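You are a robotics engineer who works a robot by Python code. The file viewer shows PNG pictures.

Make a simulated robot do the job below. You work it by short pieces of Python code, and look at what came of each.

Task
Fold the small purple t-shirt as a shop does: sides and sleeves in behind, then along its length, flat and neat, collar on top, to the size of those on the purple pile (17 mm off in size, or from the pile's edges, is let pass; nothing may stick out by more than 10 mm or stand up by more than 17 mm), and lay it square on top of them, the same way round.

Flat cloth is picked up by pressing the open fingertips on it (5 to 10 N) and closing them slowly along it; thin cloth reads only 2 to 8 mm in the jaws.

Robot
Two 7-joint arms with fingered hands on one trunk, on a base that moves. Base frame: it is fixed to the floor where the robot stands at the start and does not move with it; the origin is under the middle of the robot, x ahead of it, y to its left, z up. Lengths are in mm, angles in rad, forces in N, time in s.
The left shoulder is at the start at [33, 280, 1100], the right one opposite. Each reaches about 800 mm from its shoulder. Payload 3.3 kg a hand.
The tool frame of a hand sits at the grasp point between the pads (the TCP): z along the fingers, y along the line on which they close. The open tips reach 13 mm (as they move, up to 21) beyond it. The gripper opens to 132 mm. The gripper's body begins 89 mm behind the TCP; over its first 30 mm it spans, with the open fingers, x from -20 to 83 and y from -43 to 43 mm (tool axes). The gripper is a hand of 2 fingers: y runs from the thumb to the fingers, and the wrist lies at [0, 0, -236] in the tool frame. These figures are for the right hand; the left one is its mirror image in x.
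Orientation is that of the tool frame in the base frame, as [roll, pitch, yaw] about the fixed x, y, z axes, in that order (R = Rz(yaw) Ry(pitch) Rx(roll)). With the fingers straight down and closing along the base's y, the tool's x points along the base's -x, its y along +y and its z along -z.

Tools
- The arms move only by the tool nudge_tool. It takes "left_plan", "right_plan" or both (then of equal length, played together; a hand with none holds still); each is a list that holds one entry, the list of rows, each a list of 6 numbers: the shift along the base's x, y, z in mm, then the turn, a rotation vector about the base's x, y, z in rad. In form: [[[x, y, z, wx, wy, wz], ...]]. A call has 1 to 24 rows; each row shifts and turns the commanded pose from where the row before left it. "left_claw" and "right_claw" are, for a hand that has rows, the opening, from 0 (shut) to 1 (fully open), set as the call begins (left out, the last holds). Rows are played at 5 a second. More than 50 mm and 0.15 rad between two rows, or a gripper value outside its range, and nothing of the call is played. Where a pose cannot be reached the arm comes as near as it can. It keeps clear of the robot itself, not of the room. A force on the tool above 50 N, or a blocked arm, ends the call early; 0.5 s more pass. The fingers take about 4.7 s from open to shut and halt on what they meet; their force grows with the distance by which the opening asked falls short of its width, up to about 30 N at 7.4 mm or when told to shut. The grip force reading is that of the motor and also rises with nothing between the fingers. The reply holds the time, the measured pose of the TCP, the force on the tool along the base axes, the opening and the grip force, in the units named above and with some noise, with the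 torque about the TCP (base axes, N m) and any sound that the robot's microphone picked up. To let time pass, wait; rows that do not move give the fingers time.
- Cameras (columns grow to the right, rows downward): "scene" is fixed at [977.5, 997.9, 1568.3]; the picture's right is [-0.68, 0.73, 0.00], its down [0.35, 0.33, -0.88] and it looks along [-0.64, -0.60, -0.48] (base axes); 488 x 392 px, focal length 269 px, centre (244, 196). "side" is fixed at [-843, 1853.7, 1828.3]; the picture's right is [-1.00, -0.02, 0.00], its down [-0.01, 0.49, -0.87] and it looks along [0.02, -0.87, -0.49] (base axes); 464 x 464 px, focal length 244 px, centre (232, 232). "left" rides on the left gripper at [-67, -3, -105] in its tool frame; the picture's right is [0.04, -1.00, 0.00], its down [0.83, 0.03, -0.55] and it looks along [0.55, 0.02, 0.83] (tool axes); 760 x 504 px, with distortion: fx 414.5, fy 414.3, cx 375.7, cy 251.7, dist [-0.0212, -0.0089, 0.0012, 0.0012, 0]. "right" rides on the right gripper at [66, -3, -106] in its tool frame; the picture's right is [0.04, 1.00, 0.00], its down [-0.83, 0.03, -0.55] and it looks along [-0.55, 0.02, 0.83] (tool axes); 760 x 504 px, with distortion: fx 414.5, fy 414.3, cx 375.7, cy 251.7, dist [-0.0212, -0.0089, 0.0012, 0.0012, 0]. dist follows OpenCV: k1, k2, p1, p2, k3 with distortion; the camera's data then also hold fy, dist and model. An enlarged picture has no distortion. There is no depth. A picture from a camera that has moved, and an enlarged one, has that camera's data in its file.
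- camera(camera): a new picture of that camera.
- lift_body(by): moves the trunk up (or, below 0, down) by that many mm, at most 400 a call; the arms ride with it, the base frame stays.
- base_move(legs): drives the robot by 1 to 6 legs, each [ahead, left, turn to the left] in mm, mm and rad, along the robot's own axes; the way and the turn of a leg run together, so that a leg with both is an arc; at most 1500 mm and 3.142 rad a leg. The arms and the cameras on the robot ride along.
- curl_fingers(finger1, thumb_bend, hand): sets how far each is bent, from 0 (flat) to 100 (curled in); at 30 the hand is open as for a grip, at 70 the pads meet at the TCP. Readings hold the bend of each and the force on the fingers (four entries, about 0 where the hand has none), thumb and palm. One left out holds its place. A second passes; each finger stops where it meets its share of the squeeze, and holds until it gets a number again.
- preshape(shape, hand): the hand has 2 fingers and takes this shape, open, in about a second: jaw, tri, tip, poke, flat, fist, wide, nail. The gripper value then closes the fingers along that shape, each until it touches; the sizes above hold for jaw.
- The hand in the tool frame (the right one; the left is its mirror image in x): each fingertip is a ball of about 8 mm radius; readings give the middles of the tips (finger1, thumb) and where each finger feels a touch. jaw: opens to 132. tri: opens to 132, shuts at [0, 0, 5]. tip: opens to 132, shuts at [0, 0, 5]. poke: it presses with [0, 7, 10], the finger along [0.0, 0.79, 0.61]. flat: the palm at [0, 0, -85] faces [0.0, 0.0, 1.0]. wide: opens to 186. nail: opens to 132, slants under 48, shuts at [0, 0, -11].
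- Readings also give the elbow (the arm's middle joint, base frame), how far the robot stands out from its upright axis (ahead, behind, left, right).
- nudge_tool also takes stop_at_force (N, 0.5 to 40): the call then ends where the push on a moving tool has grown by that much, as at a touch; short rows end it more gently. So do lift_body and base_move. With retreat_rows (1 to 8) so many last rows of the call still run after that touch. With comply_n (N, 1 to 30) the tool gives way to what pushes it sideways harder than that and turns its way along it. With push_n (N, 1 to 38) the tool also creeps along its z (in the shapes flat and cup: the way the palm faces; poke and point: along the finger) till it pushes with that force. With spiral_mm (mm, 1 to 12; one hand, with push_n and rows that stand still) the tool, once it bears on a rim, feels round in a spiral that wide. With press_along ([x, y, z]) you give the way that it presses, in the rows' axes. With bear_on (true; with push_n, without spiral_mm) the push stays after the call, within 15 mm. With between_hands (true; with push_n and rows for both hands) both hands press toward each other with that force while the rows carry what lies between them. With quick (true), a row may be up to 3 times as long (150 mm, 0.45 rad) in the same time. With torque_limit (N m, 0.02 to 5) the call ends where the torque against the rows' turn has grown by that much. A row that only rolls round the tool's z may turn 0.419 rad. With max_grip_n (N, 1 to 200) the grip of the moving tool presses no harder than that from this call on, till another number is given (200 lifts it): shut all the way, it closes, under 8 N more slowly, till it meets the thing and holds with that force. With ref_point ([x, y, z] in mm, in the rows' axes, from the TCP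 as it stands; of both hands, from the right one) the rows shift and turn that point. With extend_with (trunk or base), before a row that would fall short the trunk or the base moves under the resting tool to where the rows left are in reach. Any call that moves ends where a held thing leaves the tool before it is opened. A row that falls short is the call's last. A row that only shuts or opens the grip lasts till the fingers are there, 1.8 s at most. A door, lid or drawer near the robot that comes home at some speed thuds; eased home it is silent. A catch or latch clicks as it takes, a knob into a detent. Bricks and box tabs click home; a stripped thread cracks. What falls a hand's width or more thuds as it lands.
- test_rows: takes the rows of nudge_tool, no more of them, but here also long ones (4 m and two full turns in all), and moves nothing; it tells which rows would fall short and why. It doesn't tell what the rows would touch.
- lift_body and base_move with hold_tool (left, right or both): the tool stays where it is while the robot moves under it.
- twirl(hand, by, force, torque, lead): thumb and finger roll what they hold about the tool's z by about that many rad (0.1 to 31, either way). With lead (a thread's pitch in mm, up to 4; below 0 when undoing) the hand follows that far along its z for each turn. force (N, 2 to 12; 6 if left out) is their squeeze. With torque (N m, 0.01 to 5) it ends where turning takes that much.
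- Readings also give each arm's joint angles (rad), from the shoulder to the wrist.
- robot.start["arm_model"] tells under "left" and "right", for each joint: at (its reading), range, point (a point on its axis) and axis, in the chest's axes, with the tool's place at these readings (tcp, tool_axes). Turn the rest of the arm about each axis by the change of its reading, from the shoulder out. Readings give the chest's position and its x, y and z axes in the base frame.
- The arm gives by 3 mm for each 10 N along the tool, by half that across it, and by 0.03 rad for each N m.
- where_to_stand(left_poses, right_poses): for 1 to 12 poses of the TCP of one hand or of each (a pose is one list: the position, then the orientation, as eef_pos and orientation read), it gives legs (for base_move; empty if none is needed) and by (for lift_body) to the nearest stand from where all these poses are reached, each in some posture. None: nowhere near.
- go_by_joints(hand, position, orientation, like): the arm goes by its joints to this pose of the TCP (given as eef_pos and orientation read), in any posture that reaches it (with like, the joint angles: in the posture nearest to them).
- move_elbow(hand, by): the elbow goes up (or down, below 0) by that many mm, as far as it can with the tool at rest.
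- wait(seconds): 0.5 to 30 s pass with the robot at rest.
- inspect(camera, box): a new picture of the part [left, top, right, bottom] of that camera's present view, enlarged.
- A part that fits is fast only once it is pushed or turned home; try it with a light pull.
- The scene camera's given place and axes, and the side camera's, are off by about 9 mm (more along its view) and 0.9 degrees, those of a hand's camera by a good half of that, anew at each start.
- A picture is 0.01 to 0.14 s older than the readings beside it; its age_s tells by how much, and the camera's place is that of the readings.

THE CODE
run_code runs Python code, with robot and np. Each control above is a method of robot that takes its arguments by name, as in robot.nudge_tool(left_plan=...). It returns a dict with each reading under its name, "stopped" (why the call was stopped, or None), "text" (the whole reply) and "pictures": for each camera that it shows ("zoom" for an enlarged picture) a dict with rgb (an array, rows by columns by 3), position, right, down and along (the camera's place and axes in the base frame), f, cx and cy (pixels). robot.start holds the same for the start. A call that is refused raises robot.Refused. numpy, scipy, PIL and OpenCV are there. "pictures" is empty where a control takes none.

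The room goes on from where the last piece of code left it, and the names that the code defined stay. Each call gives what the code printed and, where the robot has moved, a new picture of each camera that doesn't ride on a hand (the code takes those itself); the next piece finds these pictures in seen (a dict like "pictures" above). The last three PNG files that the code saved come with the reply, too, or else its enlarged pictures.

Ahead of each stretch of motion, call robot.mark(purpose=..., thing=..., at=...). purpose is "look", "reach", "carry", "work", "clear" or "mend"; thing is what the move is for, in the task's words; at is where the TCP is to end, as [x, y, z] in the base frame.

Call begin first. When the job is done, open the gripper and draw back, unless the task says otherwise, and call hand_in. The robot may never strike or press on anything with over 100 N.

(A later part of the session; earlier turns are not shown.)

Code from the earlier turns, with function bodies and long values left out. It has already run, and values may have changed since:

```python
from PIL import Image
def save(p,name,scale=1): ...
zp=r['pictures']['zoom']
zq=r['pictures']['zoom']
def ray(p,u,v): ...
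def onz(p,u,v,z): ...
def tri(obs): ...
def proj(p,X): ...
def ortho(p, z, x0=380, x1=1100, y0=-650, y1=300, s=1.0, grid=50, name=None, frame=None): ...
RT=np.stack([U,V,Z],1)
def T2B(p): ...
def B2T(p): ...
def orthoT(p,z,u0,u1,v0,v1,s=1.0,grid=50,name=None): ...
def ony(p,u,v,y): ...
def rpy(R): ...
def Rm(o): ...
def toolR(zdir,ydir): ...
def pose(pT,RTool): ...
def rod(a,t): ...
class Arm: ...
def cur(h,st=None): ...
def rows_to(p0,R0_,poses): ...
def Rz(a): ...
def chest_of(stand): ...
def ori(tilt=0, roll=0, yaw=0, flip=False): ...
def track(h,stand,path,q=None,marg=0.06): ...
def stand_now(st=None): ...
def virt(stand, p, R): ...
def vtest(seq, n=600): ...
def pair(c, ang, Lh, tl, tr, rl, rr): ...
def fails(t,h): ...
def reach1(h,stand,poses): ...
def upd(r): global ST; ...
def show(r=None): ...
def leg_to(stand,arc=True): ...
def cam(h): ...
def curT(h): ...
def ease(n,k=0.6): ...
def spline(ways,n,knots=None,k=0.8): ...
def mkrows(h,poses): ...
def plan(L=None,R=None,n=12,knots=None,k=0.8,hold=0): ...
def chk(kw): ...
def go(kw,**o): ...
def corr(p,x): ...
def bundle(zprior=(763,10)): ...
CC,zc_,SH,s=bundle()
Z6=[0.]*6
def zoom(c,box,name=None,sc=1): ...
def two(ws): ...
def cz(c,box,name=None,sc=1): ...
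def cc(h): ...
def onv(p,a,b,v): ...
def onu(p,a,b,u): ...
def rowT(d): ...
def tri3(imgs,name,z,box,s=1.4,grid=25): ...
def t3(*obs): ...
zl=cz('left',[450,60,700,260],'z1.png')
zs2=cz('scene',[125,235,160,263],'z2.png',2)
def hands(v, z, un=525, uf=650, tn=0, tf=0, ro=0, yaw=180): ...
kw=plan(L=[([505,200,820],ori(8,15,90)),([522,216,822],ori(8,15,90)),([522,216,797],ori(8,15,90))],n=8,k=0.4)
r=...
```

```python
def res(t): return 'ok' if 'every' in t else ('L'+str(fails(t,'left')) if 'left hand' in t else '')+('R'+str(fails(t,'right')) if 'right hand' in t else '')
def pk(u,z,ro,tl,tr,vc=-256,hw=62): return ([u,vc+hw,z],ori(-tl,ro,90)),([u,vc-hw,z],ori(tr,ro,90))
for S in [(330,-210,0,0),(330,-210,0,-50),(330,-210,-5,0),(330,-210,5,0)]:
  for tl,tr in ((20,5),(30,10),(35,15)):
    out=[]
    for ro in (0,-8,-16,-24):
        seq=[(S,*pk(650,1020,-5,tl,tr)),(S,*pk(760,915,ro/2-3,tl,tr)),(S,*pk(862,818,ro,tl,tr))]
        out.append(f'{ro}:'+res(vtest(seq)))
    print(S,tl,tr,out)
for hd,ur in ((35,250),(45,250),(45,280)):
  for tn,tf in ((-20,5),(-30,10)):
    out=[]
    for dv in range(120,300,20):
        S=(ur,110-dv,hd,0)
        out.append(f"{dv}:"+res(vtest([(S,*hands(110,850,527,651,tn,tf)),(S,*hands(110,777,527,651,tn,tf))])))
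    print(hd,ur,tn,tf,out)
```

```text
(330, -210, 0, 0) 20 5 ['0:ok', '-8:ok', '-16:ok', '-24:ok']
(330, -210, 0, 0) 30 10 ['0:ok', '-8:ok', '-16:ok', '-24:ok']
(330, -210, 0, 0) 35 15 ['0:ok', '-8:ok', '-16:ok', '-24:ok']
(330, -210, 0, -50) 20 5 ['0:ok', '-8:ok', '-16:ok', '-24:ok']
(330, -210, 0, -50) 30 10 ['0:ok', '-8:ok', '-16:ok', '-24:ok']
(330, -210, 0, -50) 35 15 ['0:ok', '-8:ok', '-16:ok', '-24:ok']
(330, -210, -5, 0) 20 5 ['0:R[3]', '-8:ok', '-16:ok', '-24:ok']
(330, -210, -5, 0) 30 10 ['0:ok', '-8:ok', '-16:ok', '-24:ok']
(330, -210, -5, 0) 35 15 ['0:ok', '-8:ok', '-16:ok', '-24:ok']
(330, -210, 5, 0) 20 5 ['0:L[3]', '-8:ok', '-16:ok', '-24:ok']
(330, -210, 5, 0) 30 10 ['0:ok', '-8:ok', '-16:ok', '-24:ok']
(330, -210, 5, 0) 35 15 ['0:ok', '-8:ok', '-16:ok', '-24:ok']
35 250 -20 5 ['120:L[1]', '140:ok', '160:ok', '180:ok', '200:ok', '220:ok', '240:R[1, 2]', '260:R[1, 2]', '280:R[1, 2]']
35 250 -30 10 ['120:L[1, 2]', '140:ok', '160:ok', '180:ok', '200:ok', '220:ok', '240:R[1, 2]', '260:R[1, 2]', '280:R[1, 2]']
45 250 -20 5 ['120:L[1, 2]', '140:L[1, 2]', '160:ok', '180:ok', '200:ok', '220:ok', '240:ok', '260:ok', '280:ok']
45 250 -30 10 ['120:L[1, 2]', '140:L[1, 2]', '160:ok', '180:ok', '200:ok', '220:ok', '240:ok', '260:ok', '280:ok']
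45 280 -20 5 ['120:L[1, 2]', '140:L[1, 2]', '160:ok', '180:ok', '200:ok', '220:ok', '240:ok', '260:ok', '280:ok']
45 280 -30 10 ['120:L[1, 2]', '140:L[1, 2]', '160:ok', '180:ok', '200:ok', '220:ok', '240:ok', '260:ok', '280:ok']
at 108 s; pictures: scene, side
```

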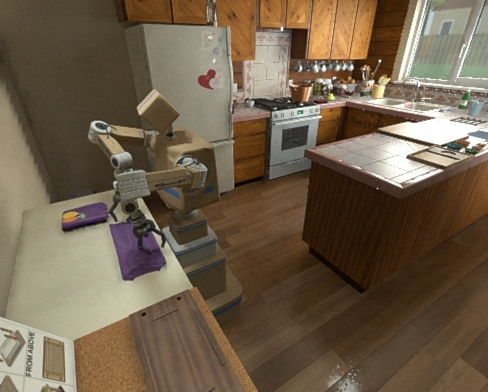

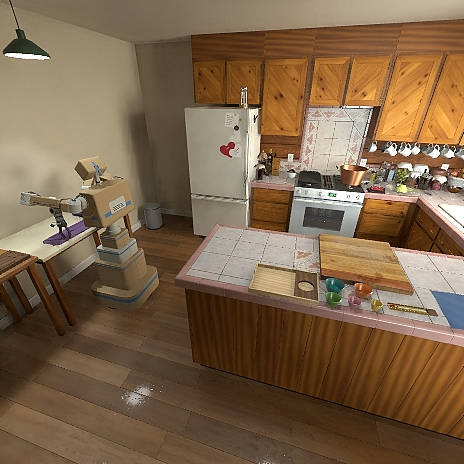

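```python
def rel(stand,p,R):
    # pose that the hand must have now so that it is at (p,R) once the base is at 'stand'
    pb,Rb=virt(stand,p,R); return B2T(pb),RT.T@Rb
S3=(285,-222,35,0)
robot.mark(purpose='reach',thing='small purple t-shirt',at=[float(x) for x in T2B([525,-74,830])])
hl,hr=hands(-74,838,525,648,-12,0)
eL=rel(S3,*hl); eR=rel(S3,*hr); print(eL[0],eR[0])
kw=plan(L=[([523,214,825],ori(8,13,92)),([540,80,855],ori(0,5,120)),eL],R=[([608,-98,822],ori(7,-12,95)),([640,-122,845],ori(3,-4,128)),eR],n=17,knots=[0,0.17,0.58,1])
r=go(kw,left_claw=38/132,right_claw=38/132)
if r:
    r=upd(robot.base_move(legs=[leg_to(S3)])); show(r)
    L10=cc('left');R10=cc('right');save(L10,'l.png');save(R10,'r.png'); S10=cz('scene',[80,205,190,293],'z1.png',2)
```

```text
[557.3 -62.8 838. ] [ 658.3 -133.   838. ]
left_plan max step 36.1 0.137
right_plan max step 11.4 0.144
every row is in reach
t 112.8 stopped None stand [275.8 -47.1   0.2   0. ] chest [274.6, -123.3, 1100.0]
  left T [557.2 -62.8 837.4] zdir [ 0.2 -0.1 -1. ] F [-0.9 -0.2  0.4] gap 38.4 gf 0.1 tips [[0.2, 26.4, 5.0], [-0.3, -28.0, 4.8]] ff [0.0, 0.0, 0.0, 0.1, 0.0, 0.0]
  right T [ 658.  -133.   837.9] zdir [ 0.  0. -1.] F [-0.1  0.2 -0.4] gap 38.8 gf 0.0 tips [[0.0, 27.2, 4.4], [0.5, -27.2, 4.2]] ff [0.1, 0.0, 0.0, 0.1, 0.0, 0.0]
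t 115.0 stopped None stand [ 292.1 -221.3   35.2    0. ] chest [237.7, -283.4, 1100.0]
  left T [524.3 -74.3 837. ] zdir [ 0.2 -0.  -1. ] F [-0.9 -0.5  0.1] gap 38.4 gf 0.0 tips [[0.2, 26.4, 5.0], [-0.3, -28.0, 4.8]] ff [0.1, 0.0, 0.0, 0.0, 0.1, 0.0]
  right T [646.6 -74.2 838. ] zdir [ 0.  0. -1.] F [-0.2  0.1 -0.5] gap 38.8 gf 0.0 tips [[0.0, 27.2, 4.4], [0.5, -27.2, 4.2]] ff [0.0, 0.1, 0.0, 0.0, 0.1, 0.0]
at 115 s; pictures: scene, side, l.png, r.png, z1.png
```

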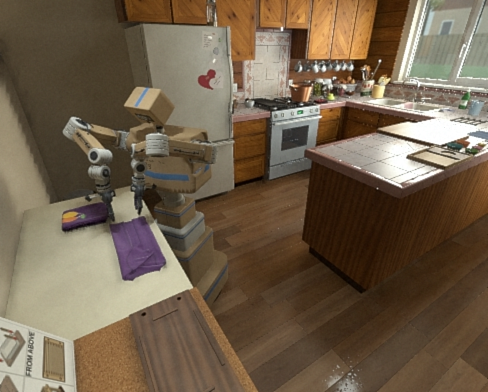

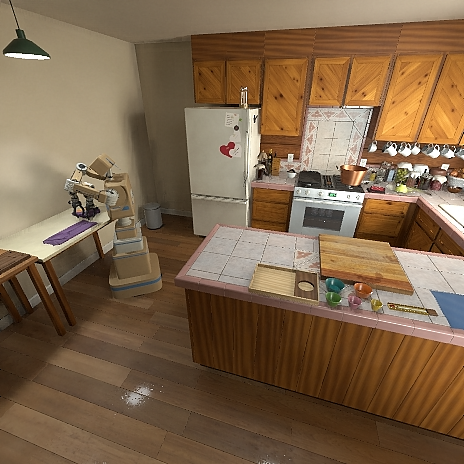

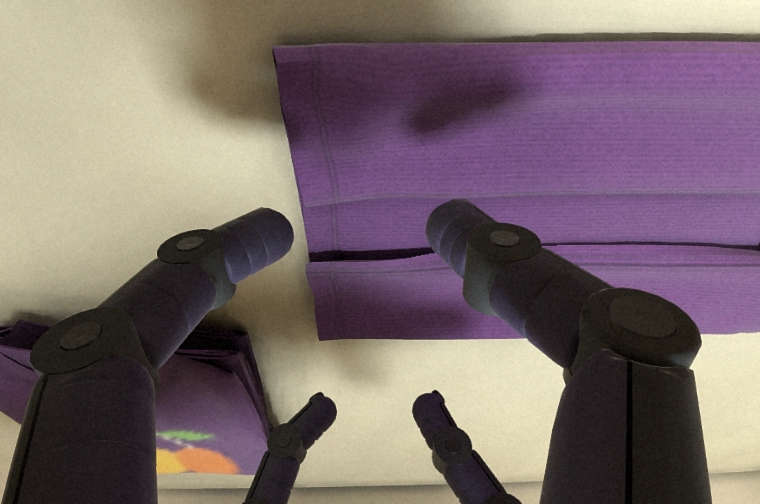

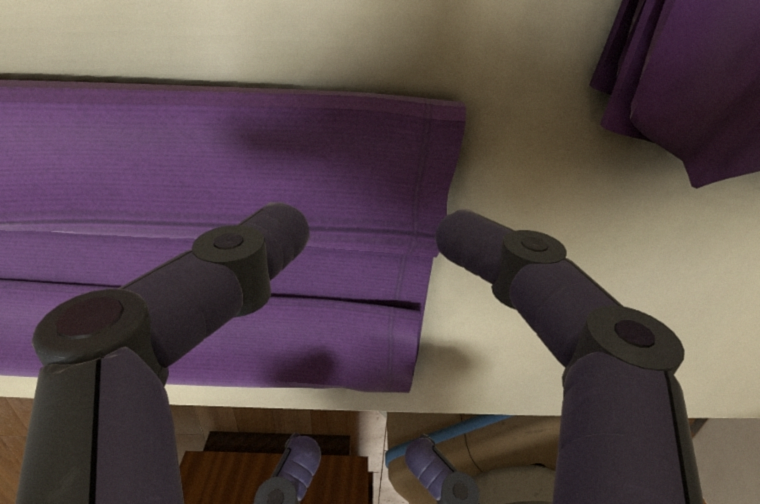

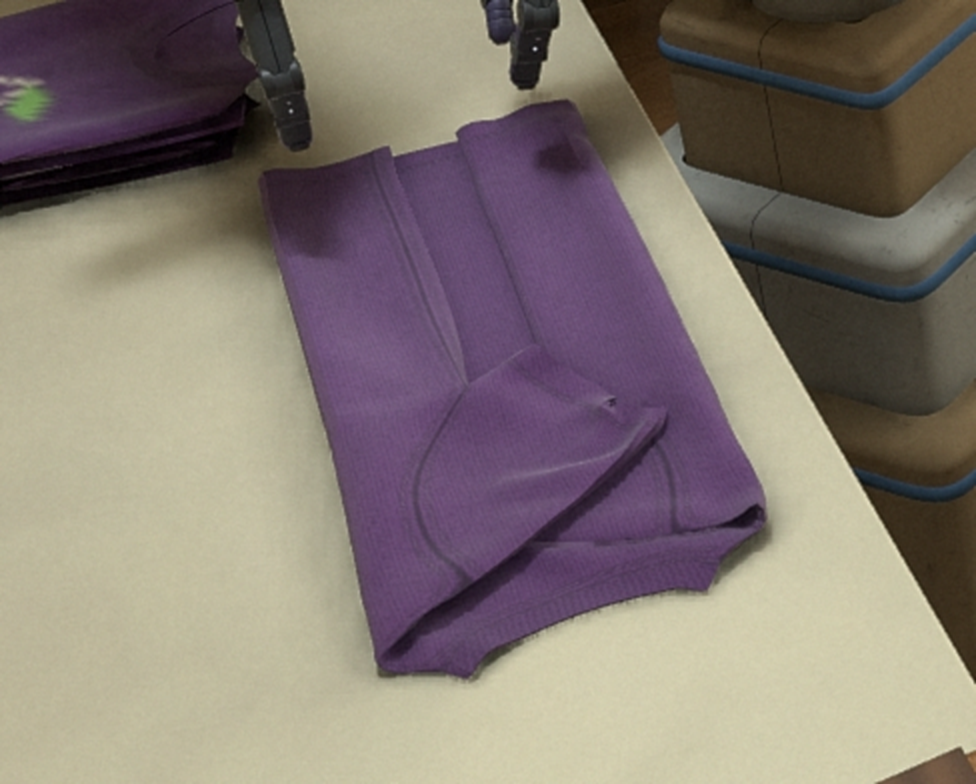

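```python
a=orthoT(L10,772,470,700,-140,40,s=3,grid=10); b=orthoT(R10,772,470,700,-140,40,s=3,grid=10)
im=Image.new('RGB',(1080,690)); im.paste(a,(0,0)); im.paste(b,(540,0)); im.save('o1.png')
orthoT(S10,770,470,730,-150,360,s=2,grid=25,name='o2.png')
print('flapB corner',t3((L10,307,263),(R10,437,256)),'flapA corner',t3((L10,304,205),(R10,420,309)))
print('pile collar tip',t3((R10,694,187),(corr(zq,CC['scene']),782/2,331/2)))
print('pile stem',t3((corr(zp,CC['right']),345,297),(corr(zq,CC['scene']),452/2,350/2)),'leaf tip',t3((corr(zp,CC['right']),441,322),(corr(zq,CC['scene']),430/2,405/2)))
print('pile neck',t3((corr(zp,CC['right']),374,207),(corr(zq,CC['scene']),618/2,303/2)))
```

```text
flapB corner (array([ 599.9, -106.7,  777.1]), [0.0, 0.0]) flapA corner (array([ 563.5, -102.7,  774.2]), [0.3, 0.3])
pile collar tip (array([ 650.4, -197. ,  799. ]), [0.2, 0.2])
pile stem (array([ 767.5, -255.5,  797.5]), [0.4, 0.4]) leaf tip (array([ 775.8, -206.8,  798.2]), [3.3, 3.3])
pile neck (array([ 702.9, -247.3,  800.6]), [3.6, 3.6])
at 115 s; pictures: o1.png, o2.png
```

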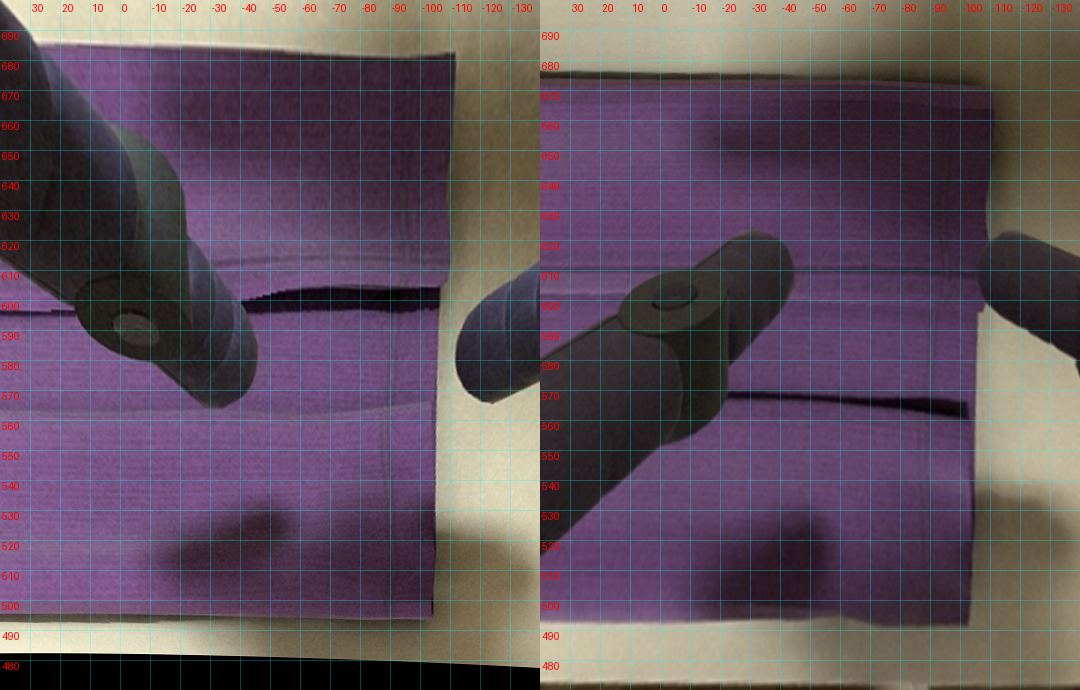

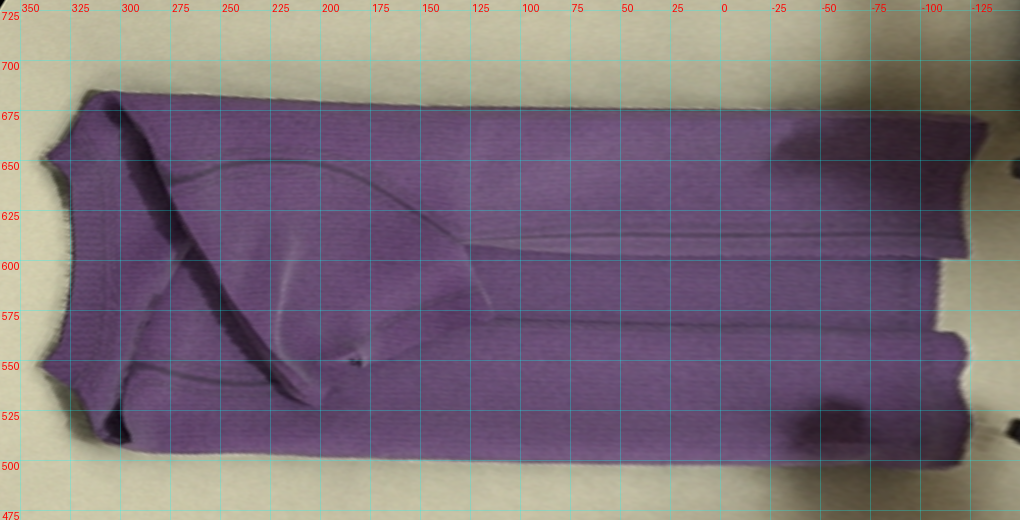

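```python
kw=plan(L=[([523,-72,785],ori(-12,0,180))],R=[([646,-78,785],ori(0,0,180))],n=6)
r=go(kw)
if r:
    r=upd(robot.nudge_tool(left_plan=[[Z6]*6],right_plan=[[Z6]*6],push_n=8,press_along=[0,0,-1])); show(r)
    save(cam('left'),'l.png');save(cam('right'),'r.png')
```

```text
left_plan max step 12.1 0.001
right_plan max step 12.4 0.0
every row is in reach
t 116.5 stopped None stand [ 292.1 -221.    35.1    0. ] chest [237.8, -283.5, 1100.0]
  left T [523.1 -72.2 785.1] zdir [ 0.2 -0.  -1. ] F [-0.7 -0.3  0.3] gap 38.4 gf 0.1 tips [[0.2, 26.4, 5.0], [-0.3, -28.0, 4.8]] ff [0.1, 0.1, 0.0, 0.0, 0.0, 0.0]
  right T [646.  -77.9 785. ] zdir [ 0.  0. -1.] F [-0.1  0.2 -0.3] gap 38.8 gf 0.0 tips [[0.0, 27.2, 4.4], [0.5, -27.2, 4.2]] ff [0.0, 0.1, 0.0, 0.0, 0.1, 0.1]
t 118.2 stopped None stand [ 292.1 -221.    35.1    0. ] chest [236.7, -284.0, 1100.2]
  left T [522.8 -72.6 777.6] zdir [ 0.2 -0.  -1. ] F [-0.6 -0.9  6.8] gap 38.8 gf 0.1 tips [[0.2, 26.4, 5.0], [0.0, -27.3, 5.1]] ff [0.1, 0.0, 0.0, 0.0, 0.1, 0.1]
  right T [645.9 -78.4 777.3] zdir [ 0.  0. -1.] F [ 0.6 -0.8  8.8] gap 38.1 gf 0.0 tips [[0.0, 27.2, 4.4], [0.2, -27.5, 4.8]] ff [0.0, 0.1, 0.0, 0.1, 0.0, 0.0]
at 118 s; pictures: scene, side, l.png, r.png
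```

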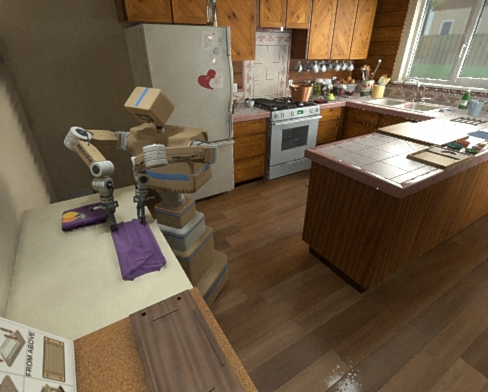

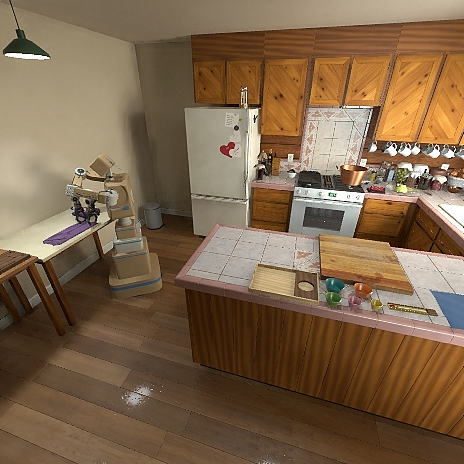

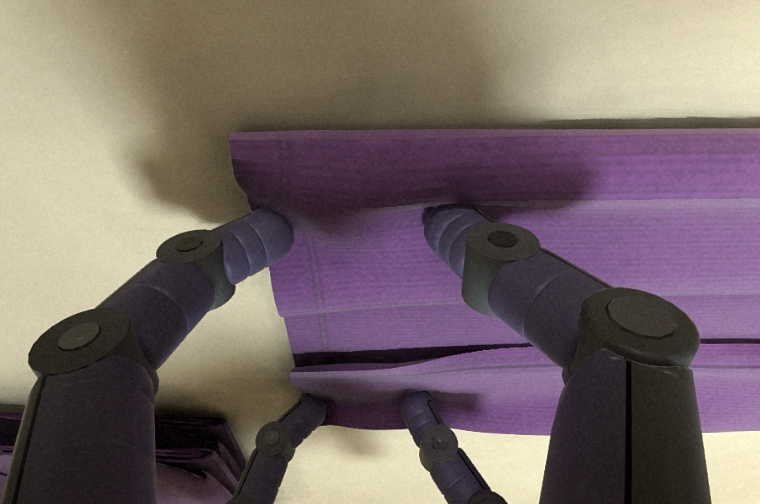

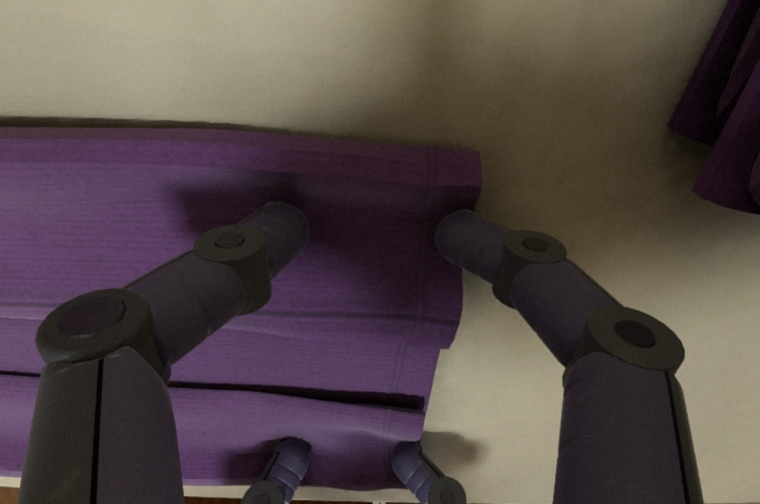

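```python
robot.mark(purpose='work',thing='small purple t-shirt',at=[float(x) for x in T2B([523,-58,776])])
rows=[rowT([0,2.3,0])]*6+[Z6]*2
r=upd(robot.nudge_tool(left_plan=[rows],right_plan=[rows],left_claw=0,right_claw=0,push_n=8,press_along=[0,0,-1])); show(r)
save(cam('left'),'l.png');save(cam('right'),'r.png'); S11=cz('scene',[80,195,190,283],'z1.png',2)
```

```text
t 120.5 stopped None stand [ 292.1 -221.    35.1    0. ] chest [237.0, -283.5, 1100.0]
  left T [522.9 -58.2 777.4] zdir [ 0.2 -0.  -1. ] F [-0.  -0.6  5. ] gap 9.0 gf 29.8 tips [[0.2, 17.0, 4.1], [-0.1, -3.9, 4.0]] ff [0.1, 0.0, 0.1, 0.1, 0.0, 0.0]
  right T [645.9 -63.9 776.7] zdir [ 0.  0. -1.] F [-0.7  0.2  4.7] gap 5.9 gf 30.3 tips [[-0.1, 15.7, 4.0], [0.3, -5.0, 3.9]] ff [0.1, 0.0, 0.0, 0.0, 0.1, 0.0]
at 121 s; pictures: scene, side, l.png, r.png, z1.png
```

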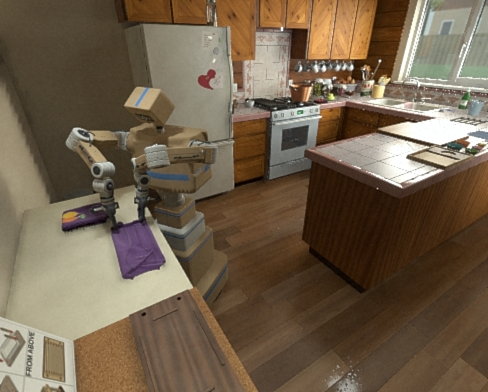

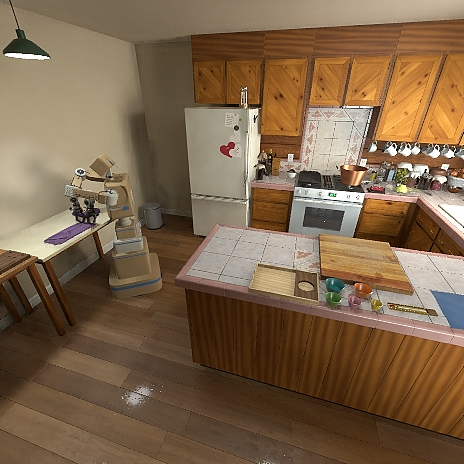

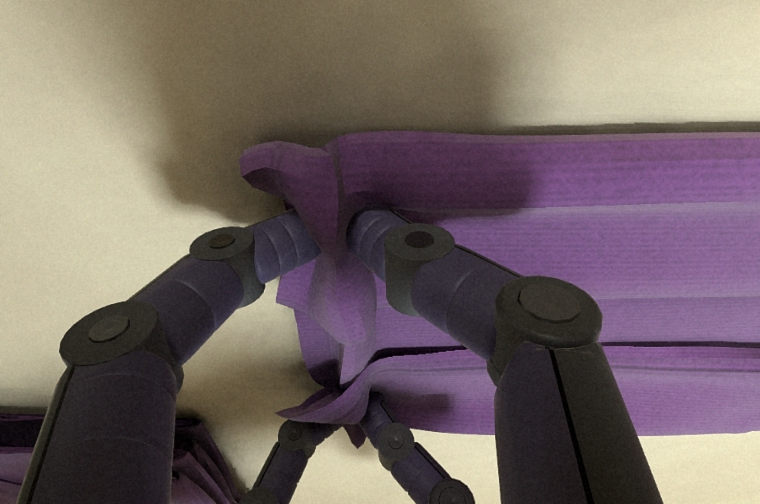

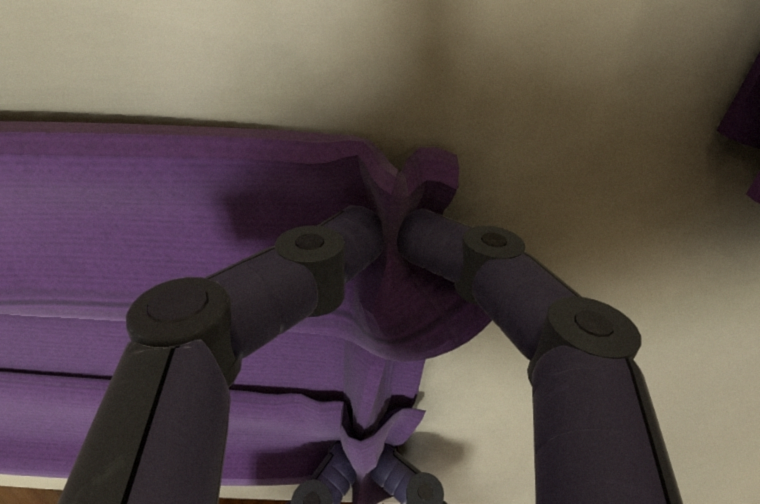

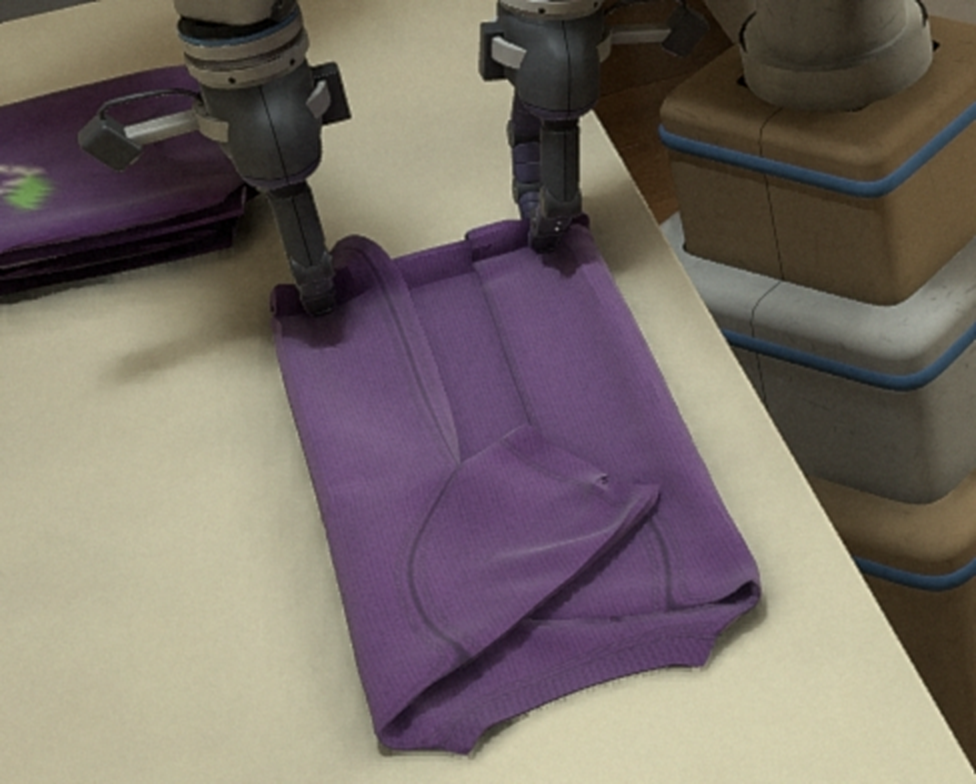

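```python
robot.mark(purpose='work',thing='small purple t-shirt',at=[float(x) for x in T2B([530,280,805])])
kw=plan(L=[([522,-52,815],ori(-12,0,180)),([522,-22,868],ori(-12,0,180))],R=[([647,-58,815],ori(0,0,180)),([647,-28,868],ori(0,0,180))],n=11,knots=[0,0.4,1])
r=go(kw)
if r:
    save(cam('left'),'l.png');save(cam('right'),'r.png'); S11=cz('scene',[80,185,200,281],'z1.png',2)
```

```text
left_plan max step 12.8 0.001
right_plan max step 12.8 0.0
every row is in reach
t 124.6 stopped None stand [ 292.1 -221.    35.1    0. ] chest [237.5, -283.0, 1100.0]
  left T [521.3 -23.5 865.6] zdir [ 0.2 -0.  -1. ] F [-0.3 -0.5  0.3] gap 8.4 gf 30.1 tips [[0.2, 15.3, 3.2], [-0.6, -2.8, 3.0]] ff [0.0, 0.0, 0.1, 0.0, 0.0, 0.0]
  right T [647.  -28.3 866.4] zdir [ 0.  0. -1.] F [-0.2  0.  -0.7] gap 5.9 gf 30.4 tips [[0.0, 13.9, 3.9], [0.3, -5.0, 3.9]] ff [0.0, 0.0, 0.0, 0.0, 0.1, 0.0]
at 125 s; pictures: scene, side, l.png, r.png, z1.png
```

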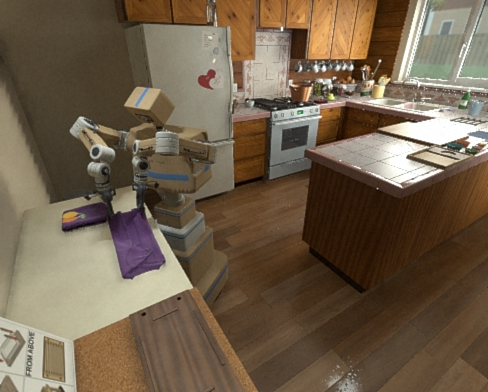

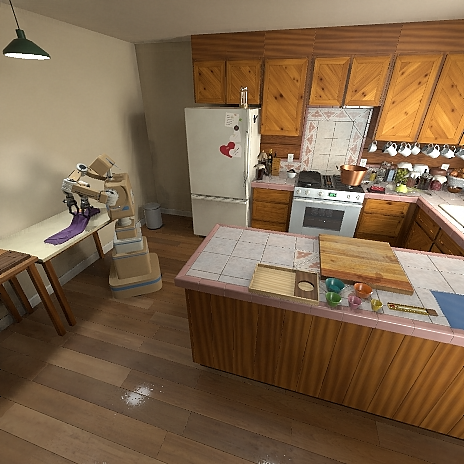

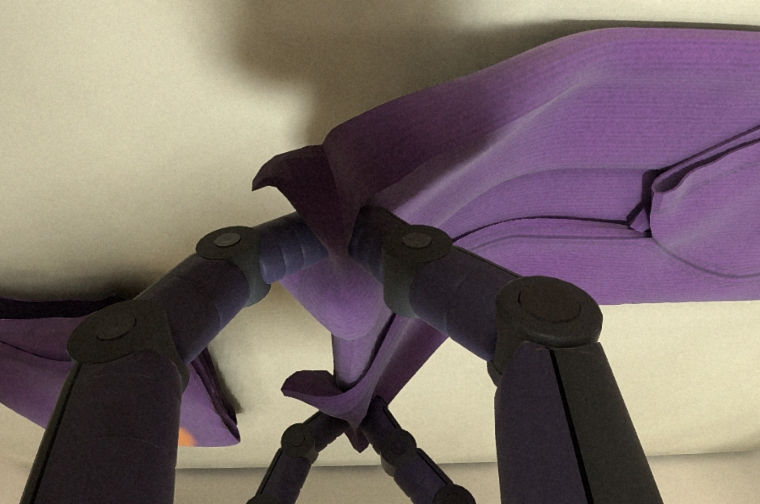

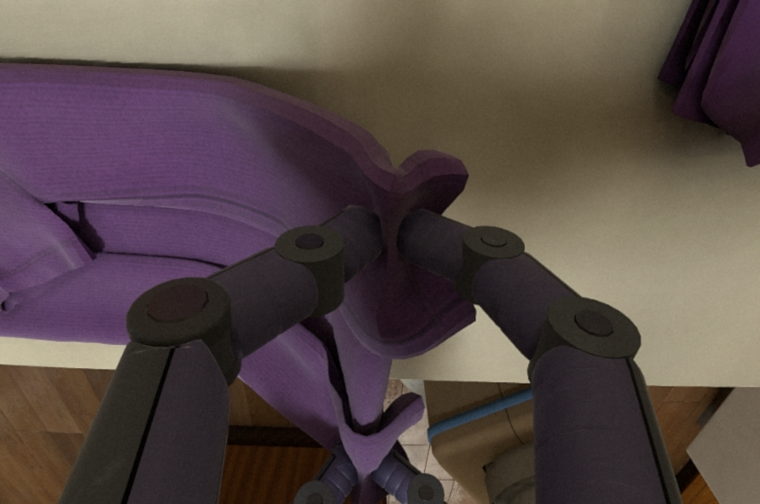

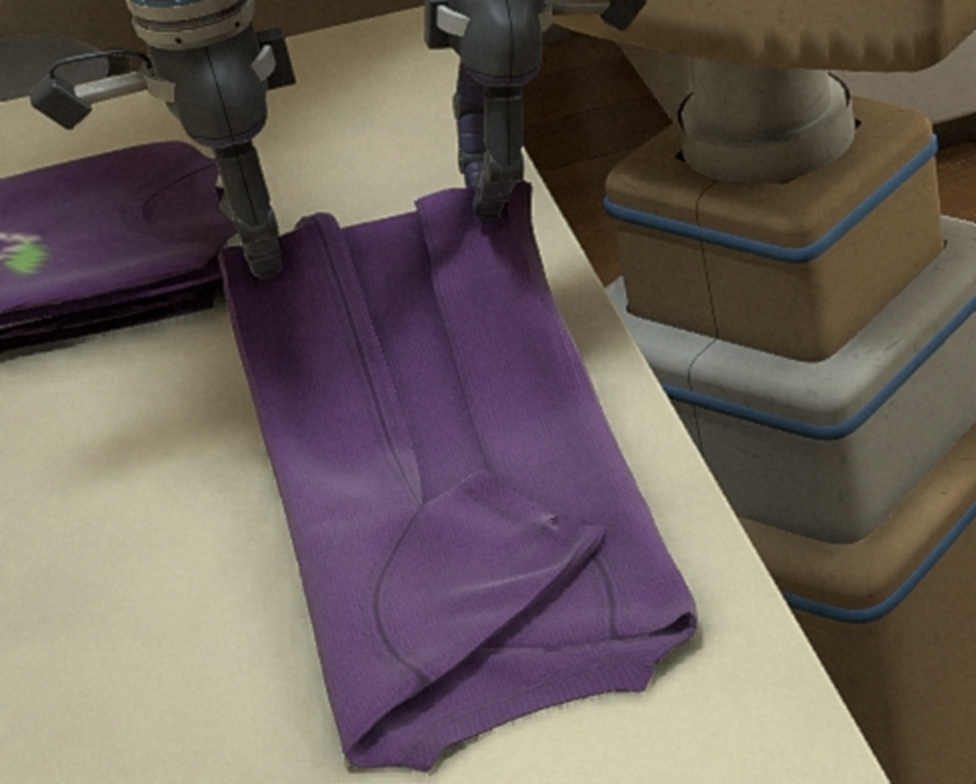

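```python
orthoT(S11,767,470,730,60,360,s=2.5,grid=10,name='o2.png')
for hd,vr in ((35,42),(38,42),(40,42)):
  for tf in (0,-6):
    S=(292,vr,hd,0)
    seq=[(S,*hands(237,866,524,650,-12,0))]+[(S,*hands(v,z,531,656,-12,tf,ro)) for v,z,ro in ((255,830,0),(270,800,0),(280,798,0),(280,798,8),(300,800,-10),(330,800,-14),(345,800,-14))]
    print(hd,tf,res(vtest(seq)))
```

```text
35 0 R[4, 5, 6]
35 -6 R[4, 5, 6]
38 0 R[5]
38 -6 R[5, 6]
40 0 R[5]
40 -6 R[5]
at 125 s; pictures: scene, side, o2.png
```

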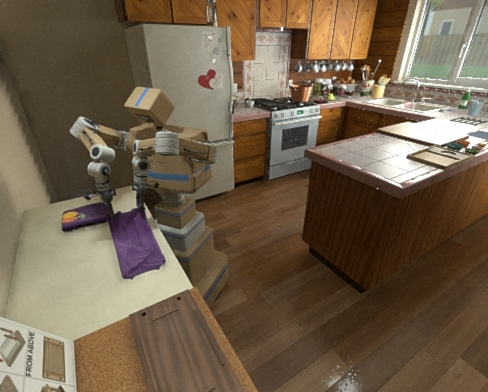

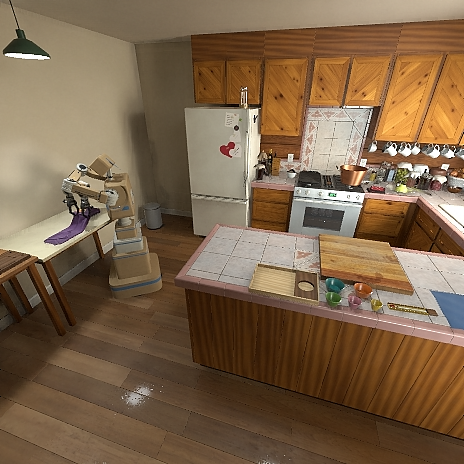

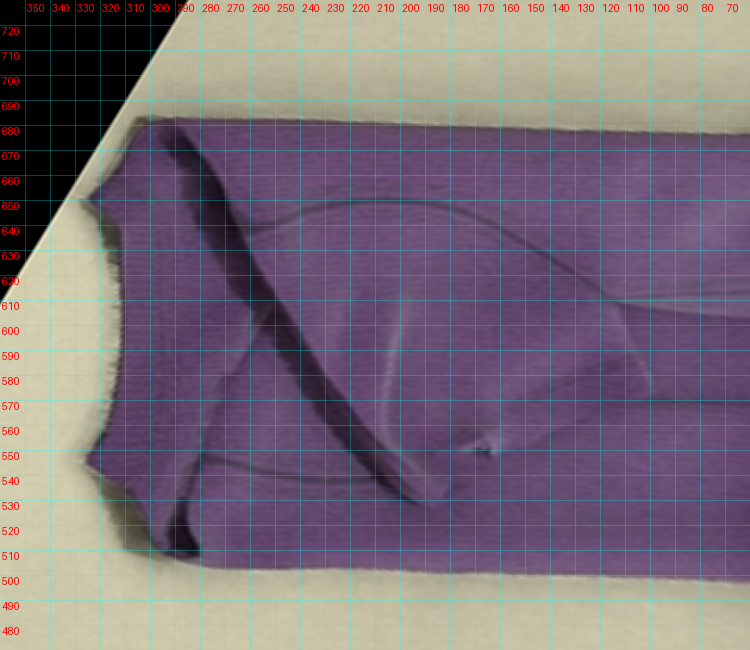

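```python
r=upd(robot.base_move(legs=[leg_to((292,36,35.1))])); show(r)
if not r['stopped']:
    S12=cz('scene',[80,195,200,291],'z0.png',2)
    kw=plan(L=[([526,250,835],ori(-12,0,180)),([530,258,808],ori(-12,0,180))],R=[([651,247,835],ori(0,0,180)),([654,256,808],ori(0,0,180))],n=9)
    r=go(kw)
    L12=cc('left');R12=cc('right');save(L12,'l.png');save(R12,'r.png'); S12=cz('scene',[90,215,190,295],'z1.png',2)
```

```text
t 127.5 stopped None stand [287.   34.3  35.1   0. ] chest [303.6, -32.7, 1100.0]
  left T [520.3 236.1 865.8] zdir [ 0.2 -0.  -1. ] F [-0.7 -0.7  0.2] gap 8.4 gf 30.1 tips [[0.2, 15.3, 3.2], [-0.6, -2.8, 3.0]] ff [0.1, 0.1, 0.0, 0.1, 0.0, 0.0]
  right T [646.1 230.9 866.6] zdir [ 0. -0. -1.] F [-0.2 -0.1 -0.4] gap 5.9 gf 29.8 tips [[0.0, 13.9, 3.9], [0.3, -5.0, 3.9]] ff [0.0, 0.1, 0.1, 0.0, 0.0, 0.0]
left_plan max step 10.1 0.001
right_plan max step 10.5 0.001
every row is in reach
t 129.7 stopped None stand [287.   33.8  35.1   0. ] chest [303.5, -33.2, 1100.0]
  left T [530.2 257.3 808. ] zdir [ 0.2 -0.  -1. ] F [-0.9 -0.6  0.4] gap 8.4 gf 29.7 tips [[0.2, 15.3, 3.2], [-0.6, -2.8, 3.0]] ff [0.1, 0.1, 0.0, 0.0, 0.1, 0.1]
  right T [654.2 255.5 808.1] zdir [ 0.  0. -1.] F [-0.3  0.3 -0.5] gap 5.9 gf 29.7 tips [[0.0, 13.9, 3.9], [0.3, -5.0, 3.9]] ff [0.0, 0.0, 0.0, 0.0, 0.0, 0.0]
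at 130 s; pictures: scene, side, l.png, r.png, z1.png
```

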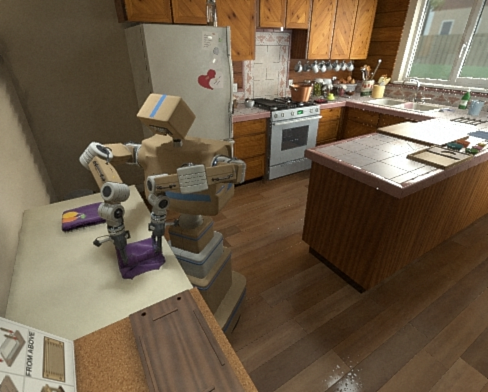

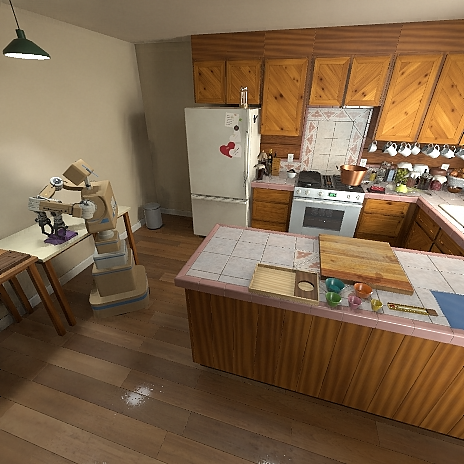

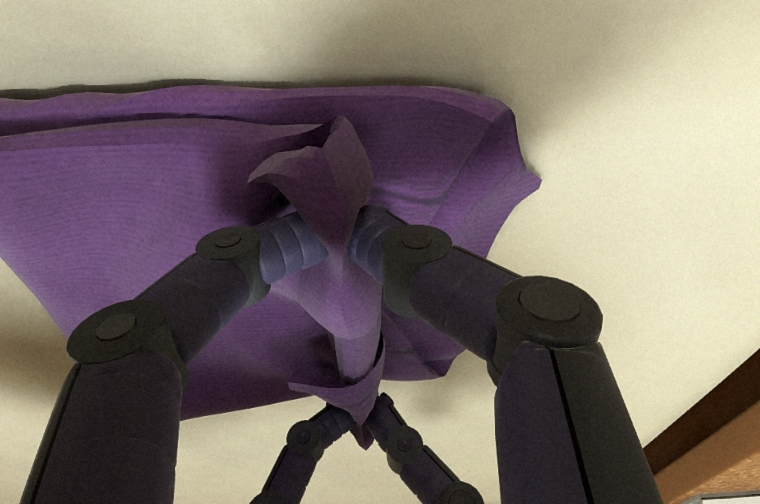

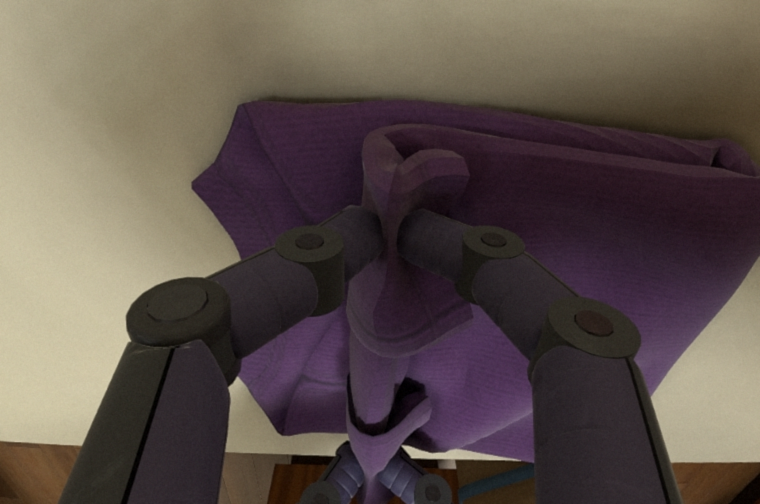

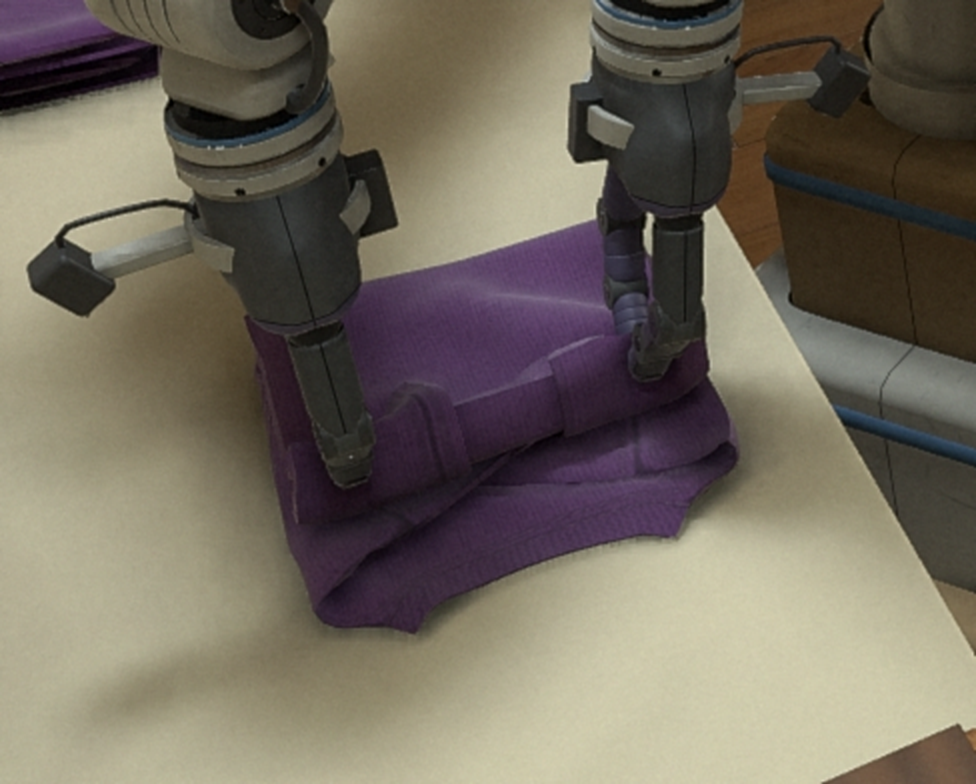

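```python
print('near collar tip',t3((L12,541,183),(S12,678/2,536/2)),'far collar tip',t3((R12,192,184),(S12,415/2,632/2)))
print('near shoulder',t3((L12,513,108),(S12,737/2,447/2)),'far shoulder',t3((R12,240,104),(S12,320/2,603/2)))
ims=[orthoT(p,z,470,720,40,360,s=2.2,grid=10) for p,z in((L12,768),(R12,768),(L12,788),(R12,788))]
im=Image.new('RGB',(ims[0].width*2,ims[0].height*2))
for k,i in enumerate(ims): im.paste(i,((k%2)*ims[0].width,(k//2)*ims[0].height))
im.save('o1.png')
zd4=zoom('side',[35,215,85,265],'z2.png',2)
print('fold far top corner',t3((R12,757,177),(S12,246/2,317/2)))
```

```text
near collar tip (array([544.1, 325.7, 765.9]), [0.5, 0.5]) far collar tip (array([650.2, 325.1, 767.1]), [0.3, 0.3])
near shoulder (array([507.7, 303.2, 780.3]), [1.4, 1.4]) far shoulder (array([681.6, 299.5, 776.4]), [1.4, 1.4])
fold far top corner (array([677.9, 152.8, 815.9]), [3.8, 3.8])
at 130 s; pictures: o1.png, z2.png
```

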